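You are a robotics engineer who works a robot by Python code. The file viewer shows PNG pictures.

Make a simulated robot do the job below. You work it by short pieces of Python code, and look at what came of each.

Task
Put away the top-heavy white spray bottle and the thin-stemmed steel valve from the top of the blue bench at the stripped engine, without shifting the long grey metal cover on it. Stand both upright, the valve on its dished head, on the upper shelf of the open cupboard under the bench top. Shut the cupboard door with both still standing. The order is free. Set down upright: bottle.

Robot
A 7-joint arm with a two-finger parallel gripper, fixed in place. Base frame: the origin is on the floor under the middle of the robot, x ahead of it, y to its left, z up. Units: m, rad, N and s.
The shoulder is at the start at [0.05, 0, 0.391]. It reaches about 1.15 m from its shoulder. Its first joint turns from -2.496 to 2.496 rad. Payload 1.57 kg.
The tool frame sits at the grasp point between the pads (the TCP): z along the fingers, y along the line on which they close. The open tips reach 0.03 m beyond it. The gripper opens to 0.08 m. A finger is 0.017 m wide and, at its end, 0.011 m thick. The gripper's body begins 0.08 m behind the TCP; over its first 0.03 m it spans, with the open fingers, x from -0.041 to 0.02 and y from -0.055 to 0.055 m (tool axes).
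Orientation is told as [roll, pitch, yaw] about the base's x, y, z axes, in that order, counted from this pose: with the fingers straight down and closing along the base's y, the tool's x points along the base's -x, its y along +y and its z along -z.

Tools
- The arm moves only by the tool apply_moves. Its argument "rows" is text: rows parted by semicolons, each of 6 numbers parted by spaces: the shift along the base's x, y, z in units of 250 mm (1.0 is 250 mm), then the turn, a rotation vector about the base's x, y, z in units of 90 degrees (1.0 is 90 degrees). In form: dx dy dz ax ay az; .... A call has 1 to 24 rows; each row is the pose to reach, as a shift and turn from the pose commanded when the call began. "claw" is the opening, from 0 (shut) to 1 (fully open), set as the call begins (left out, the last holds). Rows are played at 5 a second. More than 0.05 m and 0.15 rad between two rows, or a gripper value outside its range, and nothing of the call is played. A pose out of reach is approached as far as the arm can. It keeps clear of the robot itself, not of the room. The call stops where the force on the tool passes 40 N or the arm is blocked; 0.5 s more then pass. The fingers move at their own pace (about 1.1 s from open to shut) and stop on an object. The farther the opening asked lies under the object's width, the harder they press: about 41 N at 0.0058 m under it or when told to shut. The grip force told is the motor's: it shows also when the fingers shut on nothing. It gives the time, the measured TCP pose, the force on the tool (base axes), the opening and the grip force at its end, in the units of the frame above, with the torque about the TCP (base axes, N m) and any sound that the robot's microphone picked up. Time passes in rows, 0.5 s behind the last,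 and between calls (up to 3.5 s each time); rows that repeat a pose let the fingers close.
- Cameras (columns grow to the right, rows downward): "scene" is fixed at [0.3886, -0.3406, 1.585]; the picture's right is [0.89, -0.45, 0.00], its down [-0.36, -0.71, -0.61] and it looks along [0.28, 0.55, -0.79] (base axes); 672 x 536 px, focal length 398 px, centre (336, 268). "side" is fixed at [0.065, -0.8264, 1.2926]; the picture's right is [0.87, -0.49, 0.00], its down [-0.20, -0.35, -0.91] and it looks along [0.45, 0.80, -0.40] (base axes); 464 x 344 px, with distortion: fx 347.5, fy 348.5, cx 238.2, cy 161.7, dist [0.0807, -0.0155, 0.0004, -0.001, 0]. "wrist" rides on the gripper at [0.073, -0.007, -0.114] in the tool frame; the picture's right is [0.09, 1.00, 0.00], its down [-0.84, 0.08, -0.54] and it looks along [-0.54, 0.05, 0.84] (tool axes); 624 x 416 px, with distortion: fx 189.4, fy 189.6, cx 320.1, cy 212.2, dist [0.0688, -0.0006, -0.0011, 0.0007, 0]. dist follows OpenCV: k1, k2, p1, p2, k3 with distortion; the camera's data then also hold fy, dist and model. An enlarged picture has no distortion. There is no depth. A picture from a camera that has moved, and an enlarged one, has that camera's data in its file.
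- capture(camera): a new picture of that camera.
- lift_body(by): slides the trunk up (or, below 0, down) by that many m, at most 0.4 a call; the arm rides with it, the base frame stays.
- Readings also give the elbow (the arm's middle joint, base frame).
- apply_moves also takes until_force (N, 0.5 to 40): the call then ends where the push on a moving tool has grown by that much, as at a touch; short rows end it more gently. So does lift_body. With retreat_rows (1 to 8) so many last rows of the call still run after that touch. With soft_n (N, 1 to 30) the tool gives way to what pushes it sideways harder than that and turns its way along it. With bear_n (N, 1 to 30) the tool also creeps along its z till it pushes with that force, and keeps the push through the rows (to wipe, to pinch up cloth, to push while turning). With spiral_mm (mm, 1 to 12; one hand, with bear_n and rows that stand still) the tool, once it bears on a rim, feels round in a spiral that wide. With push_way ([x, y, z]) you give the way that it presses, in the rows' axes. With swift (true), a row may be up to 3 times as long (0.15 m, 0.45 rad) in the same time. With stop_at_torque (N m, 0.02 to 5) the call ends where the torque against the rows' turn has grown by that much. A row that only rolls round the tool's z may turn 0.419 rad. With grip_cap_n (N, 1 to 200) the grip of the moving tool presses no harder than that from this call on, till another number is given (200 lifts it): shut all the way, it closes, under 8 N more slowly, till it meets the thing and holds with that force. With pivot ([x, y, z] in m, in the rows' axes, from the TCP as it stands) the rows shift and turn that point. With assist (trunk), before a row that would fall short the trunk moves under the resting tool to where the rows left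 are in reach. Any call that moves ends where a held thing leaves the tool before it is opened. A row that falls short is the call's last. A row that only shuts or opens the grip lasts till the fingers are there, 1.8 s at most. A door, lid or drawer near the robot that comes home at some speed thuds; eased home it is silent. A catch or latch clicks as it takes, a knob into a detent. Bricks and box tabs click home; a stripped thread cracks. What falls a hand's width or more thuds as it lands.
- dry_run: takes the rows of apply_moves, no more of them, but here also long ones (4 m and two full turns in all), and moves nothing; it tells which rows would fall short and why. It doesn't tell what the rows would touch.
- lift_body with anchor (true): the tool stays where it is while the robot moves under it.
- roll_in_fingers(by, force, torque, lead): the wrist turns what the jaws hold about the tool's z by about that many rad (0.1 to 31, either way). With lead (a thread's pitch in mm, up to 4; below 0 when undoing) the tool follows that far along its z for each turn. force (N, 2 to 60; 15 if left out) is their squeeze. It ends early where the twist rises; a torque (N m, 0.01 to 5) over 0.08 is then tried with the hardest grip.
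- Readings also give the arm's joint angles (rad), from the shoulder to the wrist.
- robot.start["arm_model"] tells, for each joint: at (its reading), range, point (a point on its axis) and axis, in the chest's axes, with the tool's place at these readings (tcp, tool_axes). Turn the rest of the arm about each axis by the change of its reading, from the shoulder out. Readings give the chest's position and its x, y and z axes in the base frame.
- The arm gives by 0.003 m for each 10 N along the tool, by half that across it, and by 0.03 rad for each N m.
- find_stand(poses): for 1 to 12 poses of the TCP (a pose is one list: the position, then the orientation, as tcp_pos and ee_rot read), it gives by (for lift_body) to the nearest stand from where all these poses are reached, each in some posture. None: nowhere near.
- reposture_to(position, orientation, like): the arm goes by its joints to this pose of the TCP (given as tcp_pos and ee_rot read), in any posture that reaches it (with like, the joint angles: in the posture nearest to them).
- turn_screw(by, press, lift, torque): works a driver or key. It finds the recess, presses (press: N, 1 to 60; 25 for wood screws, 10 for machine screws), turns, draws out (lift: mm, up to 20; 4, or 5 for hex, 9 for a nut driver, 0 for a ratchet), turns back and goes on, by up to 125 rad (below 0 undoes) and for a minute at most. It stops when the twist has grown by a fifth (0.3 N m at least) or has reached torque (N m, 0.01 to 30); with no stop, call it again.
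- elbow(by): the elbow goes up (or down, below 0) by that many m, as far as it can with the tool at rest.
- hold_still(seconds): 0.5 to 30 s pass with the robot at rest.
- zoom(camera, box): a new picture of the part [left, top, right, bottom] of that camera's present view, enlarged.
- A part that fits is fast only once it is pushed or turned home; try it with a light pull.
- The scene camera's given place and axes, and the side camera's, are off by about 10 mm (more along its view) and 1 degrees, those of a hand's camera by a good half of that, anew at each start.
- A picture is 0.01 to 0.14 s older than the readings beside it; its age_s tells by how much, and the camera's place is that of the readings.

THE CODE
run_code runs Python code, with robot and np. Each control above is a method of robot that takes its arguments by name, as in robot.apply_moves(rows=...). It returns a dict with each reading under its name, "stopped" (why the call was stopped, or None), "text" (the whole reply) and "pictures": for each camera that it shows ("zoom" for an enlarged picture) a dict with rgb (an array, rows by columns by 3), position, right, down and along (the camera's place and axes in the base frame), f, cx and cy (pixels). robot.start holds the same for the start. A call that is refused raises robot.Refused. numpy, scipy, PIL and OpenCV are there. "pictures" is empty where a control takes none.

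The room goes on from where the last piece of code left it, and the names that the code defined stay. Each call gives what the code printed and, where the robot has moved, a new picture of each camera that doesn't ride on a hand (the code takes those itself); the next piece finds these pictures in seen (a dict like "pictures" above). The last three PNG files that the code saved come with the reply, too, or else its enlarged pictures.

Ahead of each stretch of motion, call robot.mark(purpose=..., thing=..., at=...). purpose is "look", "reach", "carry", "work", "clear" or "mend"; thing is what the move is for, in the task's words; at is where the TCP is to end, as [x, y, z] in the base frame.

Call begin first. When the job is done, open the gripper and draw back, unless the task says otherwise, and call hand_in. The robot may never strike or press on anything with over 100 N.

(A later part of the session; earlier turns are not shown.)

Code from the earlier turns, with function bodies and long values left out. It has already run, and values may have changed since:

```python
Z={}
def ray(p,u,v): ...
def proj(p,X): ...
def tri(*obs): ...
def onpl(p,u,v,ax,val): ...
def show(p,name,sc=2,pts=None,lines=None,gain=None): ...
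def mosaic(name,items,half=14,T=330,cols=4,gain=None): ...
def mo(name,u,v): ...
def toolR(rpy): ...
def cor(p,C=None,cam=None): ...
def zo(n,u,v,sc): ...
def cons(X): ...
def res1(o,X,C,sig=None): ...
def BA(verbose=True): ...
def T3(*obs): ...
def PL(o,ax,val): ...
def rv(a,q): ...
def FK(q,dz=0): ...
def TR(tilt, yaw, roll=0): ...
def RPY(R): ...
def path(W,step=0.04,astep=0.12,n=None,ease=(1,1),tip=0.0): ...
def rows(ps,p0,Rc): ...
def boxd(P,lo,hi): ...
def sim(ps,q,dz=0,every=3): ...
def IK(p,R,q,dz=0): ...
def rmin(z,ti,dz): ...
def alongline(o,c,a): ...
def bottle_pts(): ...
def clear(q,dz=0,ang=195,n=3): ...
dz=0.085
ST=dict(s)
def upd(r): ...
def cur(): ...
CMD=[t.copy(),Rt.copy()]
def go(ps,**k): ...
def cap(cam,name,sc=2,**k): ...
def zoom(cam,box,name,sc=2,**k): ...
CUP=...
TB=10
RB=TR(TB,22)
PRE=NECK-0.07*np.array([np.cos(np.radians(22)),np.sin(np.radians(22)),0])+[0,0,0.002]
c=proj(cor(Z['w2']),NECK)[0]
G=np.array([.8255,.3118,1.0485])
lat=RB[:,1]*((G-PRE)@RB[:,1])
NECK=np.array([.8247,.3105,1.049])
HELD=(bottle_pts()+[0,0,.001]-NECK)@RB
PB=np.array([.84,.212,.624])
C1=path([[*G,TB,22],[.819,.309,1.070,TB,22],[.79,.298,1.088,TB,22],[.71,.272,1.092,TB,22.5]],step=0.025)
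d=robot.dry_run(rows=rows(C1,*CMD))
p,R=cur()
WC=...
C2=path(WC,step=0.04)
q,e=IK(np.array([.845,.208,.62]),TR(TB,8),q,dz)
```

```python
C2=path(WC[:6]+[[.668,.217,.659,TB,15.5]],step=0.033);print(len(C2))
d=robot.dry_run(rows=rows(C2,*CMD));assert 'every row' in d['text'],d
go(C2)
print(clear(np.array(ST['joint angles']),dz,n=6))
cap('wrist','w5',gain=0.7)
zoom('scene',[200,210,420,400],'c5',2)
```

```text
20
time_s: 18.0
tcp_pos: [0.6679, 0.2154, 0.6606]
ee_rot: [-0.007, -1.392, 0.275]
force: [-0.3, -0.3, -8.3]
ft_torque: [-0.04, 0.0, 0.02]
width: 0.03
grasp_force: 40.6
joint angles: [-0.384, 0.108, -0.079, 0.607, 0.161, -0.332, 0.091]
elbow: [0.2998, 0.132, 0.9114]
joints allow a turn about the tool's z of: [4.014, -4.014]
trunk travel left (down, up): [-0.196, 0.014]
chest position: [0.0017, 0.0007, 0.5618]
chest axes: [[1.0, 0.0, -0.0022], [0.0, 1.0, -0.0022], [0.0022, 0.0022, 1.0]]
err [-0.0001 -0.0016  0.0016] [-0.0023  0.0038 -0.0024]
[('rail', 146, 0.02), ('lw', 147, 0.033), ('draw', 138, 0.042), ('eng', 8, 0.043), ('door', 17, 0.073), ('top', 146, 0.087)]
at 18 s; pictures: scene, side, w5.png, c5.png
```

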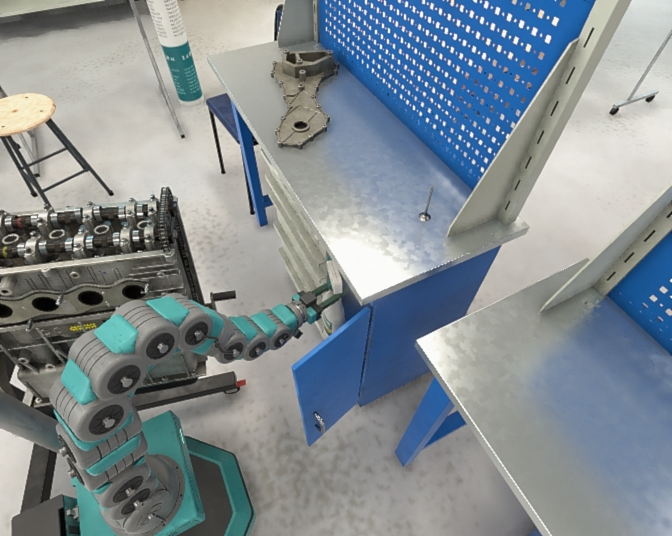

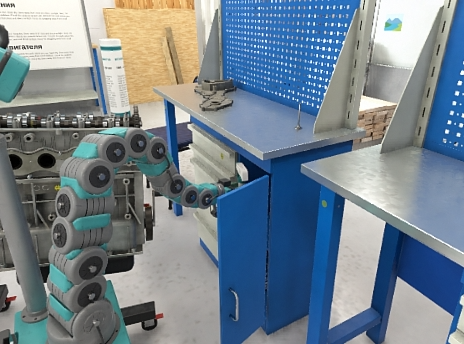

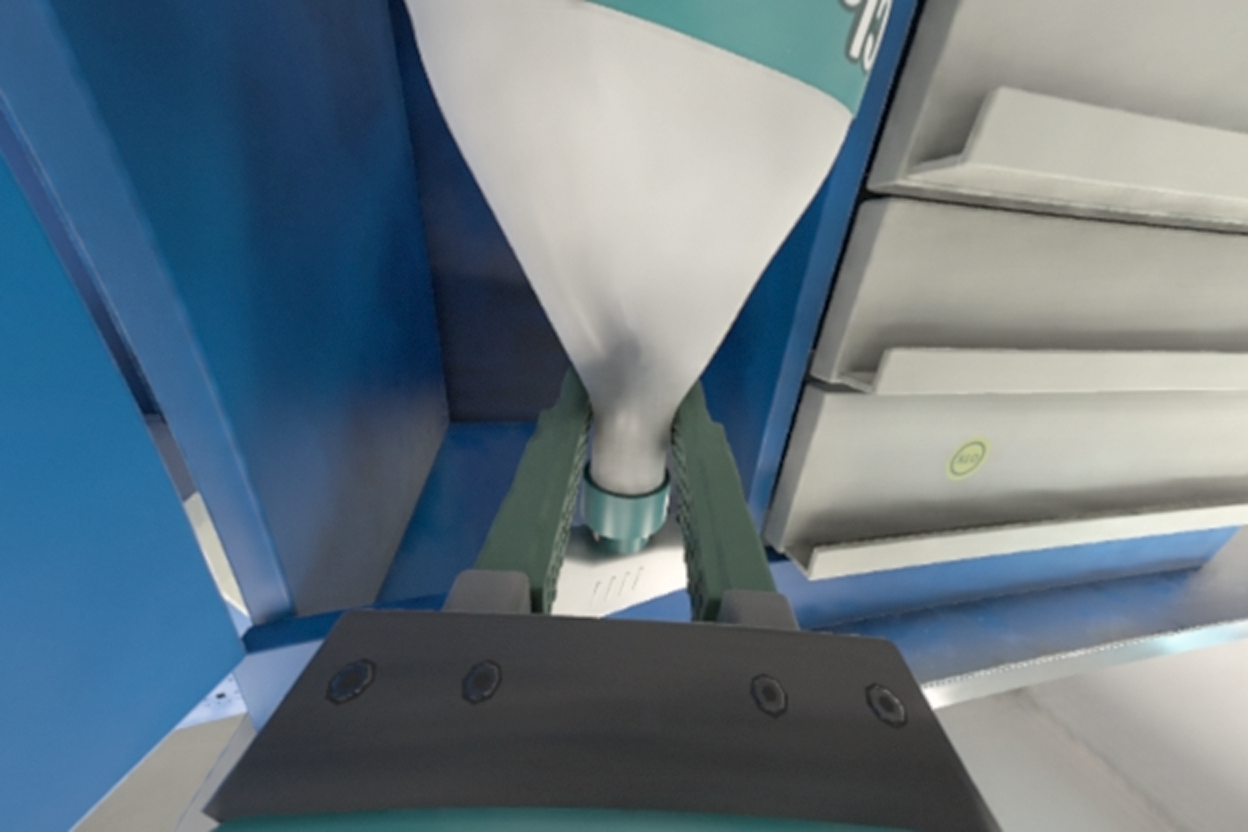

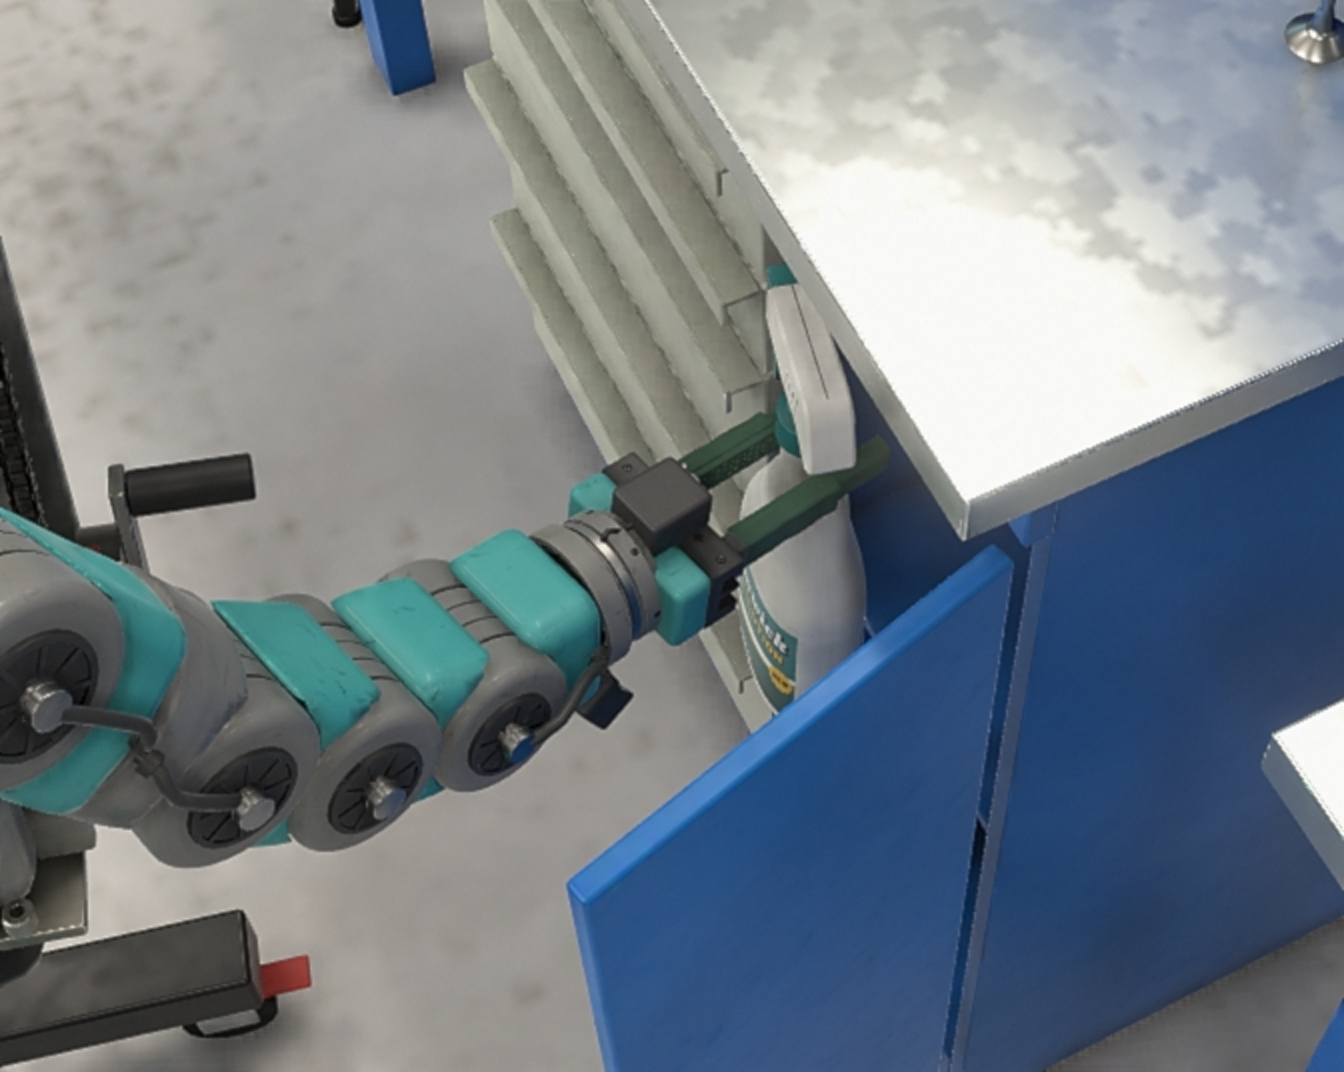

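```python
C3=path([[.668,.217,.659,TB,15.5],[.70,.211,.651,TB,13.5],[.81,.208,.647,TB,10.5],[.845,.208,.636,TB,10]],step=0.025);print(len(C3))
sim(C3,np.array(ST['joint angles']),dz,every=2)
d=robot.dry_run(rows=rows(C3,*CMD));assert 'every row' in d['text'],d
r=go(C3)
assert not r['stopped'] and r['force'][2]<-5
RP=TR(TB,10)
r=go([(np.array([.845,.208,.636-0.002*i]),RP) for i in range(1,12)],until_force=4)
cap('wrist','w6',gain=0.7)
```

```text
10
0 [0.675 0.215 0.657] [-0.38  0.12 -0.08  0.6   0.17 -0.33  0.09] 0.0 [0.31 0.13 0.91] [('rail', 146, 0.028), ('lw', 147, 0.032), ('eng', 8, 0.039)]
2 [0.712 0.21  0.65 ] [-0.34  0.14 -0.09  0.57  0.19 -0.32  0.08] 0.0 [0.34 0.14 0.89] [('lw', 138, 0.03), ('rail', 136, 0.034), ('eng', 8, 0.036)]
4 [0.757 0.209 0.649] [-0.3   0.18 -0.09  0.52  0.21 -0.29  0.06] 0.0 [0.37 0.14 0.88] [('lw', 138, 0.032), ('eng', 8, 0.042), ('rail', 134, 0.046)]
6 [0.802 0.208 0.648] [-0.26  0.21 -0.1   0.47  0.22 -0.26  0.03] 0.0 [0.4  0.14 0.87] [('lw', 138, 0.033), ('rw', 17, 0.046), ('door', 12, 0.049)]
8 [0.839 0.208 0.638] [-0.22  0.24 -0.1   0.43  0.23 -0.23  0.  ] 0.0 [0.42 0.13 0.85] [('lw', 138, 0.033), ('door', 12, 0.042), ('rw', 17, 0.047)]
9 [0.845 0.208 0.636] [-0.22  0.25 -0.1   0.43  0.24 -0.23 -0.  ] 0.0 [0.43 0.13 0.85] [('lw', 138, 0.033), ('door', 12, 0.04), ('rw', 17, 0.047)]
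time_s: 20.5
tcp_pos: [0.846, 0.2081, 0.636]
ee_rot: [0.004, -1.399, 0.169]
force: [-0.4, 1.5, -7.8]
ft_torque: [0.0, -0.02, 0.01]
width: 0.03
grasp_force: 41.0
joint angles: [-0.215, 0.244, -0.103, 0.426, 0.237, -0.23, 0.0]
elbow: [0.4247, 0.135, 0.8484]
joints allow a turn about the tool's z of: [3.84, -3.491]
trunk travel left (down, up): [-0.196, 0.014]
chest position: [0.002, 0.0019, 0.5609]
chest axes: [[1.0, 0.0, -0.0034], [0.0, 1.0, -0.0022], [0.0034, 0.0022, 1.0]]
err [0.001  0.0001 0.    ] [ 0.0011 -0.0026 -0.0016]
time_s: 22.9
tcp_pos: [0.8452, 0.2061, 0.6216]
ee_rot: [0.018, -1.396, 0.154]
force: [0.4, 0.0, -2.9]
ft_torque: [0.09, 0.0, 0.03]
width: 0.03
grasp_force: 40.3
joint angles: [-0.218, 0.251, -0.101, 0.429, 0.234, -0.243, 0.007]
elbow: [0.4302, 0.1335, 0.84]
joints allow a turn about the tool's z of: [3.84, -3.491]
trunk travel left (down, up): [-0.197, 0.013]
chest position: [0.0017, 0.0018, 0.5609]
chest axes: [[1.0, 0.0, -0.0028], [0.0, 1.0, -0.002], [0.0028, 0.002, 1.0]]
stopped in row 10: the force on the tool changed by as much as was asked; the commanded pose now lies on the row's line, as far along as the tool got
STOPPED stopped in row 10: the force on the tool changed by as much as was asked; the commanded pose now lies on the row's line, as far along as the tool got
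err [ 0.0002 -0.0019  0.0076] [ 0.003   0.0008 -0.0028]
at 23 s; pictures: scene, side, w6.png
```

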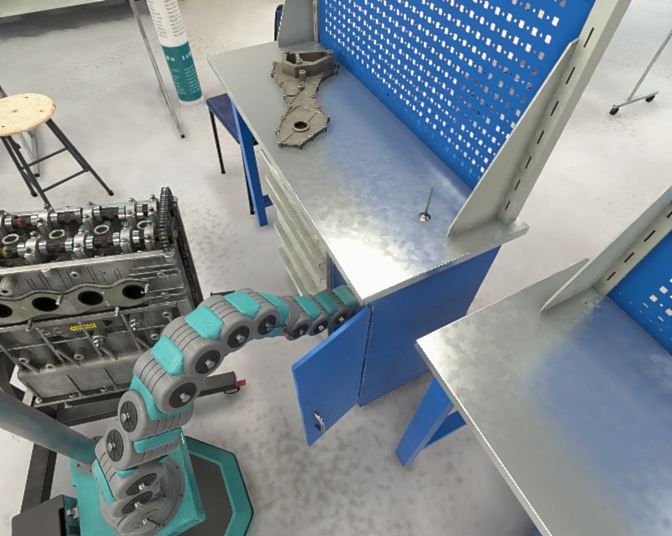

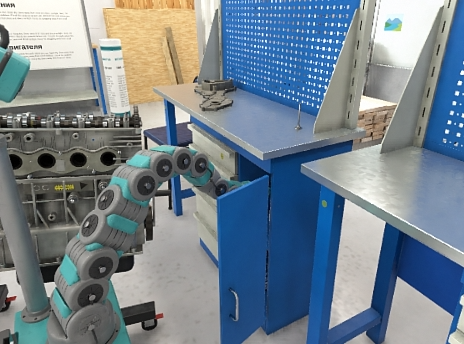

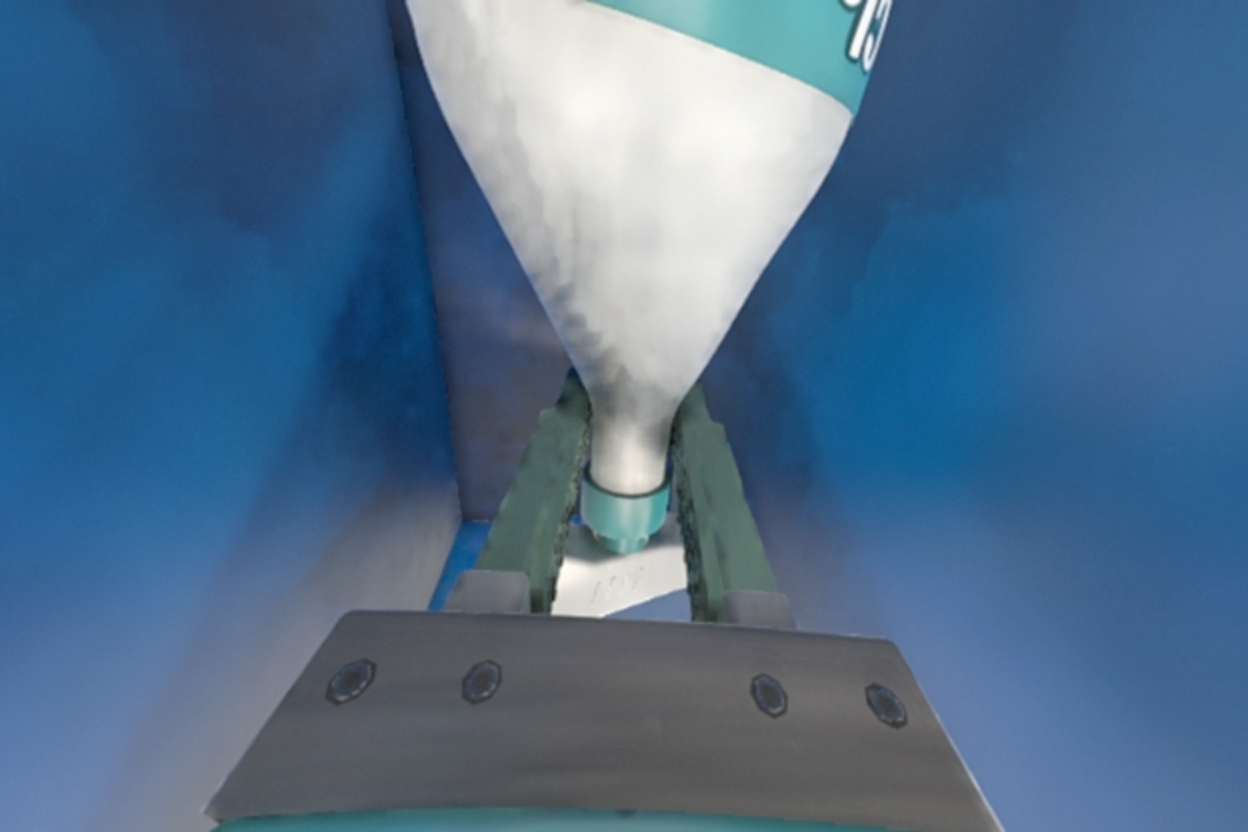

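```python
CMD[:]=[np.array([.845,.208,.6216]),RP]
HELD=None;HW=0.028
robot.mark(purpose='clear',thing='white spray bottle',at=[.665,.185,.655])
go([(CMD[0].copy(),RP)],claw=0.56)
D1=path([[.845,.208,.6216,TB,10],[.82,.2025,.6216,TB,10],[.775,.195,.623,TB,10],[.71,.188,.634,15,12],[.665,.185,.655,21,15]],step=0.03)
sim(D1,np.array(ST['joint angles']),dz,every=2)
d=robot.dry_run(rows=rows(D1,*CMD));assert 'every row' in d['text'],d
assert ST['width']>0.042 and np.linalg.norm(ST['force'])<3
go(D1)
cap('wrist','w7',gain=0.7,lines=CUP+[([.844,.207,.43],[.844,.207,.70])])
```

```text
time_s: 24.1
tcp_pos: [0.8454, 0.2057, 0.6212]
ee_rot: [0.018, -1.398, 0.155]
force: [1.1, -0.1, -0.3]
mean force: [-0.31, -0.2, -0.97]
ft_torque: [-0.04, -0.02, -0.01]
width: 0.0451
grasp_force: 0.1
joint angles: [-0.218, 0.253, -0.101, 0.428, 0.234, -0.243, 0.007]
elbow: [0.4319, 0.1328, 0.8375]
joints allow a turn about the tool's z of: [3.84, -3.491]
trunk travel left (down, up): [-0.196, 0.014]
chest position: [0.0015, 0.0018, 0.5609]
chest axes: [[1.0, 0.0, -0.0025], [0.0, 1.0, -0.0019], [0.0025, 0.0019, 1.0]]
err [ 0.0004 -0.0023 -0.0004] [ 0.0034 -0.0012 -0.0018]
0 [0.836 0.206 0.622] [-0.22  0.25 -0.1   0.44  0.23 -0.25  0.01] 0.0 [0.43 0.14 0.84] [('door', 12, 0.041), ('rw', 17, 0.045), ('lw', 16, 0.05)]
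2 [0.792 0.197 0.622] [-0.26  0.21 -0.09  0.49  0.22 -0.29  0.04] 0.0 [0.4  0.13 0.86] [('rw', 17, 0.036), ('door', 17, 0.043), ('eng', 7, 0.055)]
4 [0.739 0.191 0.627] [-0.3   0.17 -0.08  0.55  0.2  -0.3   0.06] 0.0 [0.36 0.13 0.88] [('door', 17, 0.037), ('eng', 8, 0.048), ('rw', 17, 0.049)]
6 [0.688 0.186 0.642] [-0.31  0.11 -0.06  0.58  0.11 -0.26  0.07] 0.0 [0.32 0.11 0.92] [('door', 17, 0.042), ('eng', 8, 0.061), ('rw', 19, 0.067)]
8 [0.665 0.185 0.655] [-0.31  0.08 -0.04  0.59  0.05 -0.22  0.07] 0.0 [0.3  0.09 0.94] [('door', 17, 0.044), ('rw', 19, 0.068), ('lw', 18, 0.078)]
time_s: 26.6
tcp_pos: [0.6649, 0.1855, 0.655]
ee_rot: [0.004, -1.2, 0.26]
force: [0.2, 0.0, -0.2]
ft_torque: [0.03, 0.0, 0.0]
width: 0.0451
grasp_force: 0.0
joint angles: [-0.304, 0.084, -0.051, 0.586, 0.04, -0.22, 0.084]
elbow: [0.2929, 0.0949, 0.9383]
joints allow a turn about the tool's z of: [4.363, -4.363]
trunk travel left (down, up): [-0.196, 0.014]
chest position: [0.0004, 0.0002, 0.5615]
chest axes: [[1.0, 0.0, -0.0013], [0.0, 1.0, -0.0017], [0.0013, 0.0017, 1.0]]
err [-0.0001  0.0005  0.    ] [0.0003 0.0045 0.0019]
at 27 s; pictures: scene, side, w7.png
```

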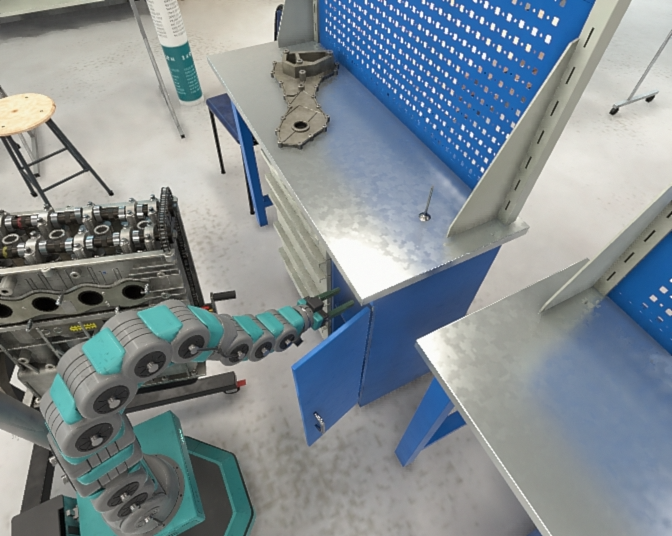

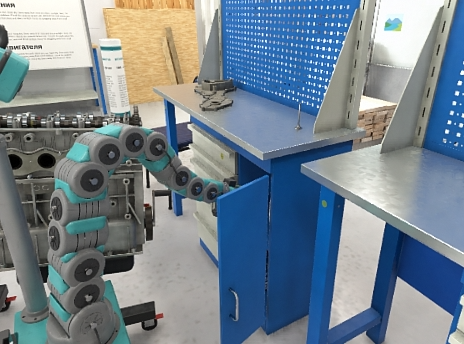

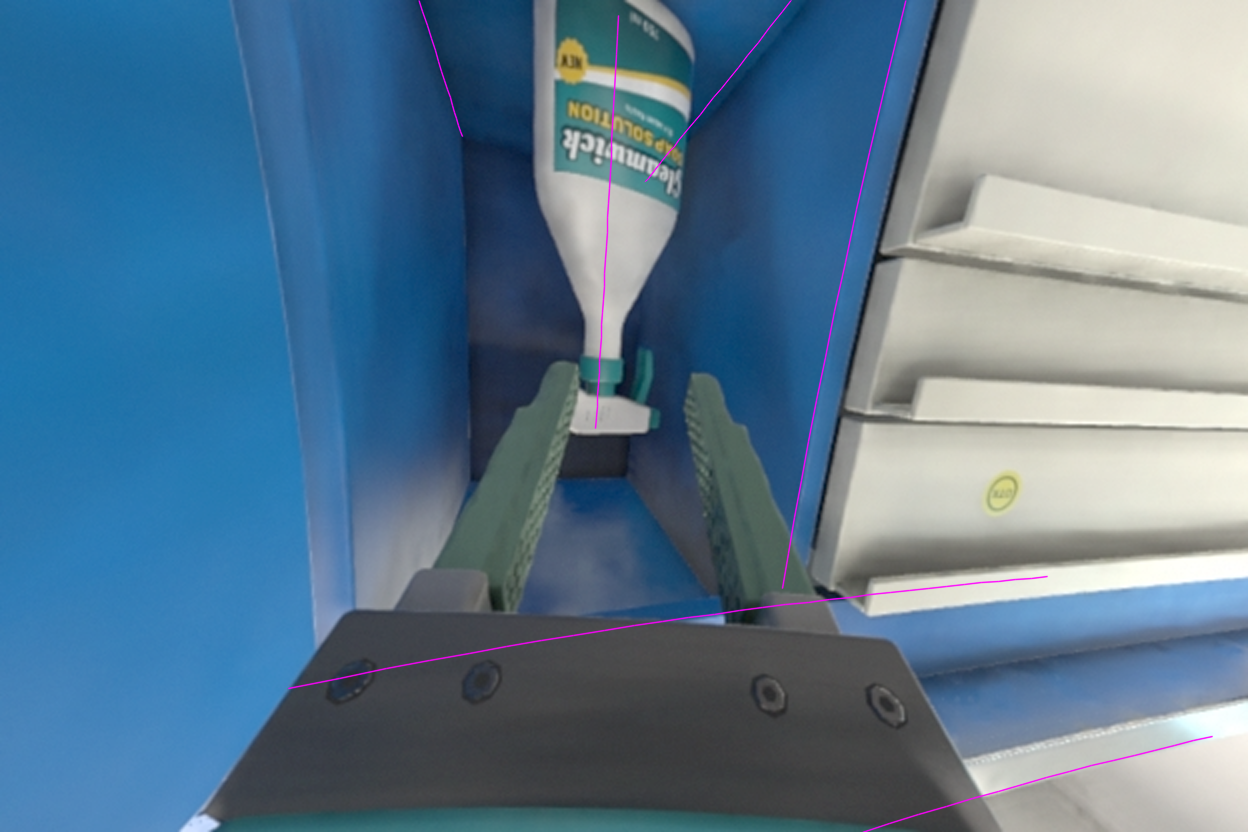

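```python
TV=20;YV=12.7;RV=TR(TV,YV)
STEM=np.array([.908,.1925,.935]);GV=STEM-0.010*RV[:,2]
hd=np.array([np.cos(np.radians(YV)),np.sin(np.radians(YV)),0])
PREV=GV-0.055*hd+[0,0,.010]
E=path([[.665,.185,.655,21,15],[.60,.175,.745,22,16.5],[.578,.168,.85,22,17],[.62,.165,.935,21,16],[.73,.167,.965,20,14],[*PREV,TV,YV]],step=0.04);print(len(E))
sim(E+[(GV,RV)],np.array(ST['joint angles']),dz,every=1)
d=robot.dry_run(rows=rows(E+[(GV,RV),(GV+[-.004,-.001,.02],RV)],*CMD));print(d['text'])
```

```text
16
0 [0.655 0.184 0.664] [-0.31  0.07 -0.05  0.59  0.04 -0.21  0.08] 0.0 [0.28 0.09 0.95] [('door', 17, 0.045), ('rw', 19, 0.07), ('eng', 10, 0.079)]
1 [0.637 0.181 0.684] [-0.31  0.04 -0.05  0.6   0.03 -0.2   0.08] 0.0 [0.26 0.09 0.96] [('door', 17, 0.047), ('rw', 19, 0.076), ('eng', 10, 0.082)]
2 [0.614 0.178 0.716] [-0.32  0.01 -0.04  0.6   0.01 -0.16  0.08] 0.0 [0.22 0.07 0.98] [('door', 17, 0.049), ('rail', 19, 0.068), ('eng', 11, 0.081)]
3 [0.598 0.174 0.752] [-0.32 -0.02 -0.03  0.6  -0.   -0.12  0.07] 0.0 [0.19 0.06 1.  ] [('door', 17, 0.055), ('rail', 19, 0.063), ('top', 19, 0.08)]
4 [0.587 0.172 0.789] [-0.32 -0.04 -0.02  0.58 -0.01 -0.08  0.06] 0.0 [0.17 0.05 1.02] [('top', 19, 0.051), ('rail', 19, 0.071), ('door', 17, 0.076)]
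5 [0.579 0.169 0.828] [-0.31 -0.06 -0.02  0.56 -0.02 -0.03  0.05] 0.0 [0.15 0.04 1.03] [('top', 19, 0.035), ('rail', 19, 0.078), ('eng', 12, 0.086)]
6 [0.58  0.167 0.866] [-0.31 -0.06 -0.01  0.53 -0.03  0.01  0.05] 0.0 [0.14 0.03 1.04] [('top', 19, 0.033), ('rail', 19, 0.082), ('eng', 12, 0.088)]
7 [0.594 0.166 0.903] [-0.3  -0.05 -0.    0.49 -0.03  0.05  0.04] 0.0 [0.14 0.03 1.05] [('top', 19, 0.038), ('rail', 19, 0.088), ('eng', 11, 0.093)]
8 [0.618 0.165 0.934] [-0.29 -0.03  0.    0.45 -0.04  0.08  0.03] 0.0 [0.16 0.03 1.06] [('top', 19, 0.059), ('rail', 19, 0.098), ('eng', 11, 0.099)]
9 [0.653 0.165 0.951] [-0.28 -0.    0.01  0.41 -0.04  0.1   0.03] 0.0 [0.19 0.04 1.06] [('top', 19, 0.076), ('rail', 19, 0.104), ('eng', 11, 0.109)]
10 [0.691 0.166 0.961] [-0.27  0.03  0.01  0.36 -0.05  0.12  0.03] 0.0 [0.23 0.04 1.06] [('top', 19, 0.086), ('rail', 18, 0.113), ('eng', 10, 0.117)]
11 [0.73  0.167 0.965] [-0.26  0.07  0.02  0.32 -0.05  0.14  0.02] 0.0 [0.27 0.05 1.05] [('top', 14, 0.077), ('rail', 18, 0.122), ('eng', 9, 0.124)]
12 [0.769 0.169 0.964] [-0.26  0.11  0.02  0.28 -0.05  0.15  0.02] 0.0 [0.3  0.06 1.04] [('top', 14, 0.057), ('rail', 14, 0.101), ('rw', 14, 0.115)]
13 [0.808 0.173 0.959] [-0.26  0.15  0.02  0.23 -0.05  0.17  0.01] 0.0 [0.34 0.06 1.02] [('top', 14, 0.048), ('rail', 14, 0.08), ('rw', 14, 0.094)]
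14 [0.834 0.177 0.952] [-0.26  0.18  0.03  0.2  -0.05  0.19  0.01] 0.0 [0.37 0.07 1.01] [('top', 14, 0.042), ('rail', 14, 0.069), ('rw', 14, 0.083)]
15 [0.845 0.178 0.948] [-0.26  0.2   0.03  0.19 -0.05  0.19  0.  ] 0.0 [0.38 0.07 1.  ] [('top', 14, 0.038), ('rail', 14, 0.065), ('rw', 14, 0.08)]
16 [0.899 0.19  0.938] [-0.27  0.28  0.03  0.08 -0.02  0.26 -0.01] 0.0001 [0.44 0.09 0.95] [('top', 14, 0.028), ('rail', 14, 0.068), ('rw', 14, 0.078)]
every row is in reach
at 27 s; pictures: scene, side
```

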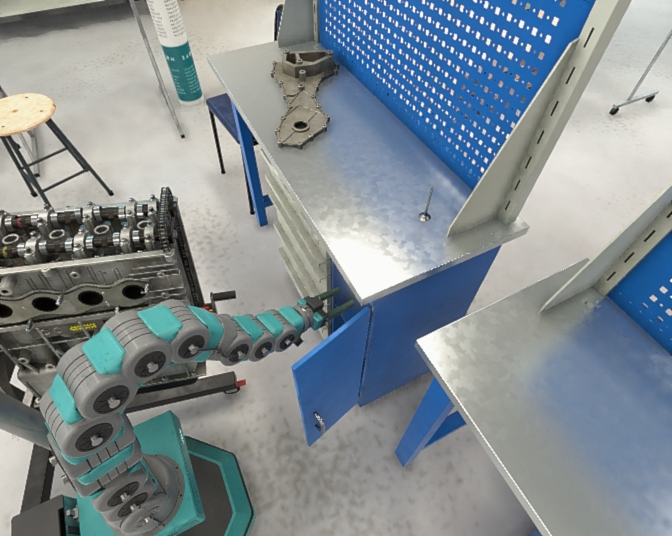

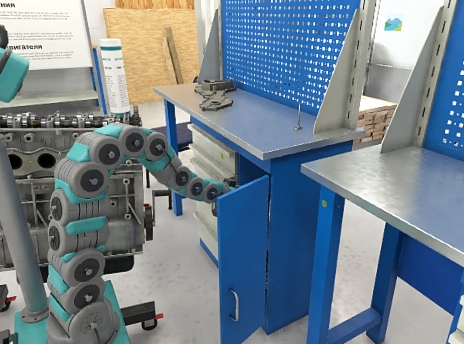

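```python
robot.mark(purpose='reach',thing='steel valve',at=GV.tolist())
go(E,claw=0.35)
cap('wrist','w8')
c=proj(cor(Z['w8']),STEM)[0]
zoom('wrist',[c[0]-120,c[1]-90,c[0]+120,c[1]+70],'w8a',pts=[STEM,STEM+[0,0,.024],STEM-[0,0,.04]])
zoom('side',[260,90,320,140],'s8',3,pts=[STEM,cur()[0]])
```

```text
time_s: 30.2
tcp_pos: [0.845, 0.1821, 0.9458]
ee_rot: [-0.004, -1.221, 0.225]
force: [-0.2, -0.3, 0.3]
ft_torque: [-0.02, -0.01, 0.0]
width: 0.0279
grasp_force: 0.0
joint angles: [-0.262, 0.195, 0.023, 0.187, -0.044, 0.194, 0.005]
elbow: [0.3783, 0.0721, 1.0002]
joints allow a turn about the tool's z of: [2.967, -2.967]
trunk travel left (down, up): [-0.196, 0.014]
chest position: [0.0009, 0.0002, 0.5615]
chest axes: [[1.0, 0.0, -0.0022], [0.0, 1.0, -0.0016], [0.0022, 0.0016, 1.0]]
err [-0.0002  0.0038 -0.0026] [-0.0015  0.0004 -0.0004]
at 30 s; pictures: scene, side, w8.png, w8a.png, s8.png
```

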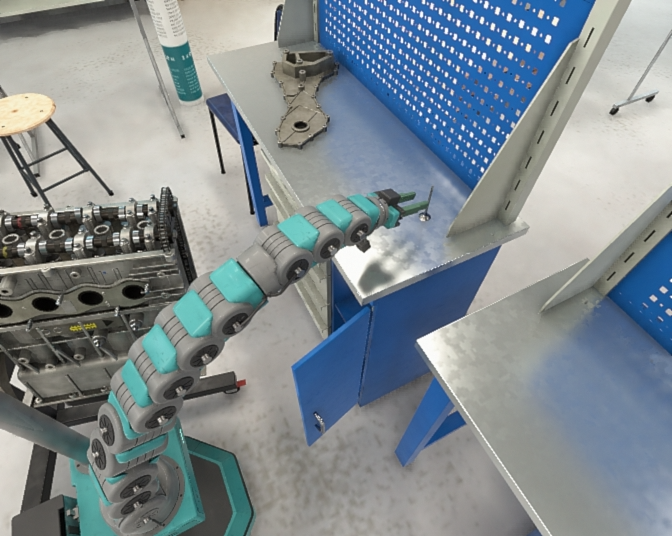

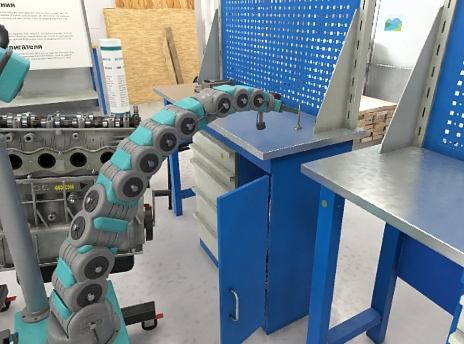

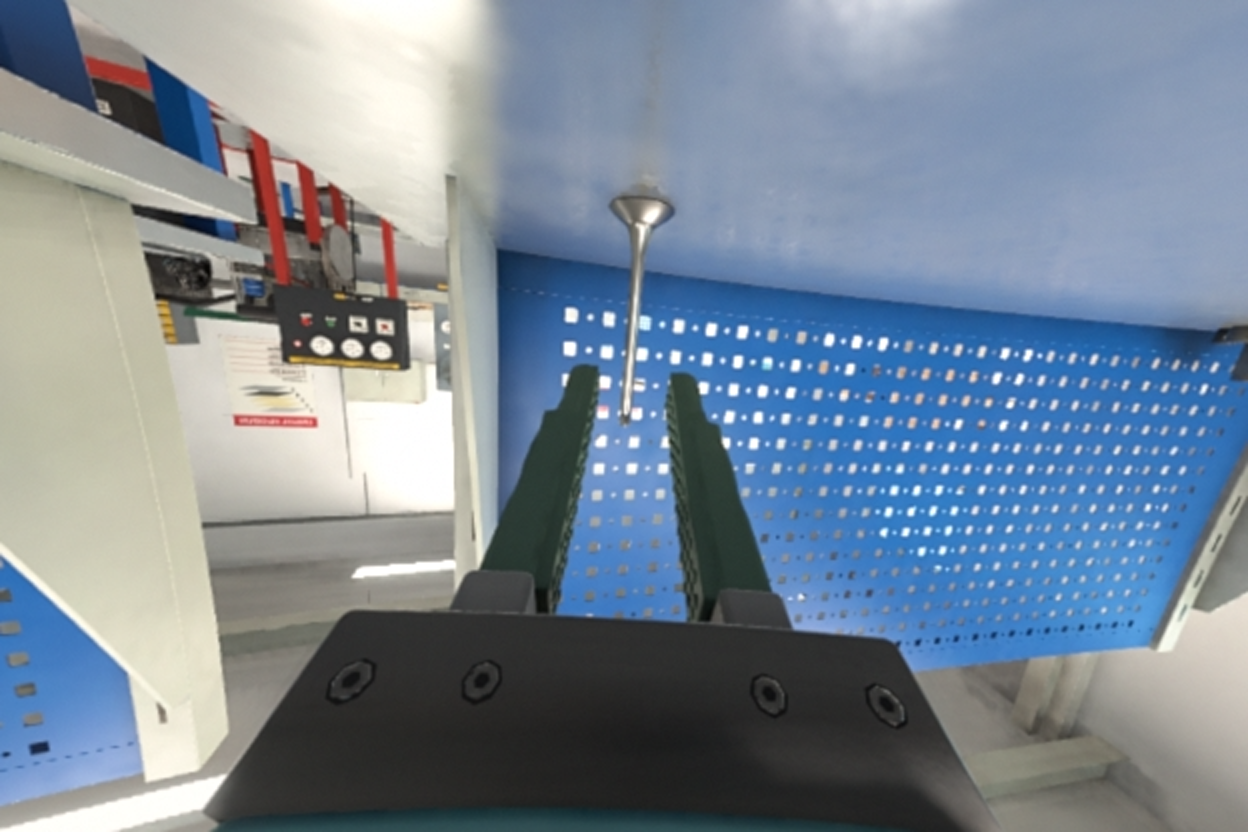

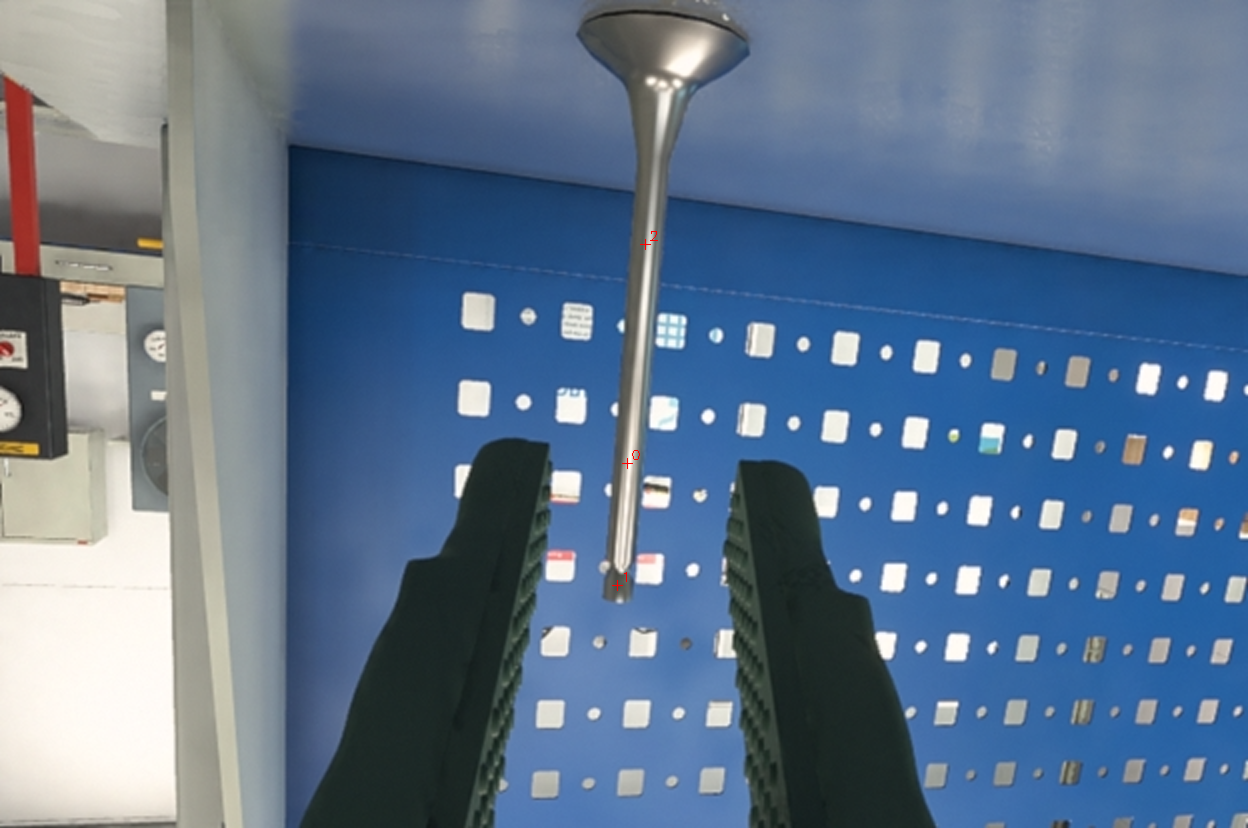

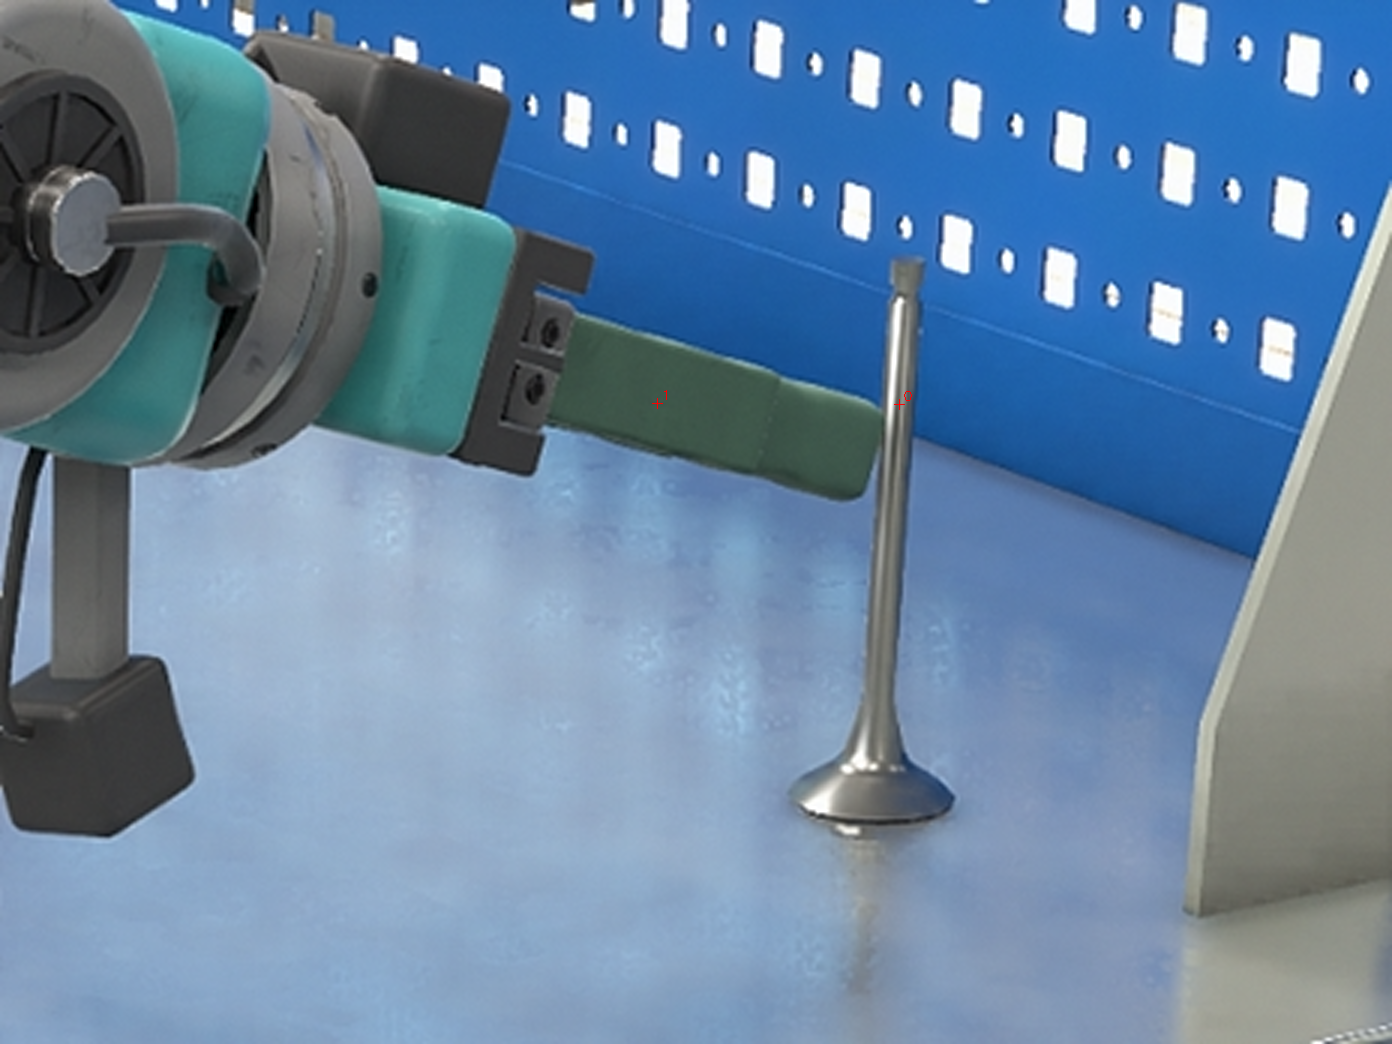

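```python
def lateral(name,uL,uR,uS,dist,sc=2):
    # offset of a point at distance dist from the fingers' mid plane
    p=cor(Z[name]);R=cur()[1];w=ST['width']
    o,a=ray(p,uL[0]/sc,uL[1]/sc);_,b=ray(p,uR[0]/sc,uR[1]/sc);_,d=ray(p,uS[0]/sc,uS[1]/sc)
    a=R.T@a;b=R.T@b;d=R.T@d;a/=a[2];b/=b[2];k=w/(b[1]-a[1])
    return d[1]*dist-k*(a[1]+b[1])/2,k
off,k=lateral('w8a',(549,443),(740,460),(628,463),np.linalg.norm(STEM-cor(Z['w8a'])['position']));print(off,k)
GV2=GV+off*RV[:,1]+[0,0,.002]
go([(PREV+(GV2-PREV)*f,RV) for f in [.15,.4,.65,.85,.96,1]])
cap('wrist','w9')
zoom('wrist',[235,150,395,260],'w9a')
zoom('scene',[385,165,465,235],'c9')
```

```text
-0.0016884534004873147 0.1327855673156451
time_s: 31.7
tcp_pos: [0.9005, 0.1888, 0.9392]
ee_rot: [-0.004, -1.221, 0.227]
force: [0.0, 0.7, -0.4]
ft_torque: [-0.01, -0.02, 0.0]
width: 0.0279
grasp_force: 0.1
joint angles: [-0.269, 0.281, 0.031, 0.073, -0.017, 0.26, -0.028]
elbow: [0.4399, 0.0881, 0.9538]
joints allow a turn about the tool's z of: [3.142, -3.142]
trunk travel left (down, up): [-0.196, 0.014]
chest position: [0.0025, 0.0007, 0.5616]
chest axes: [[1.0, 0.0, -0.0027], [0.0, 1.0, -0.0017], [0.0027, 0.0017, 1.0]]
err [ 0.0013  0.     -0.0012] [-0.0015  0.0004  0.0016]
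at 32 s; pictures: scene, side, w9.png, w9a.png, c9.png
```

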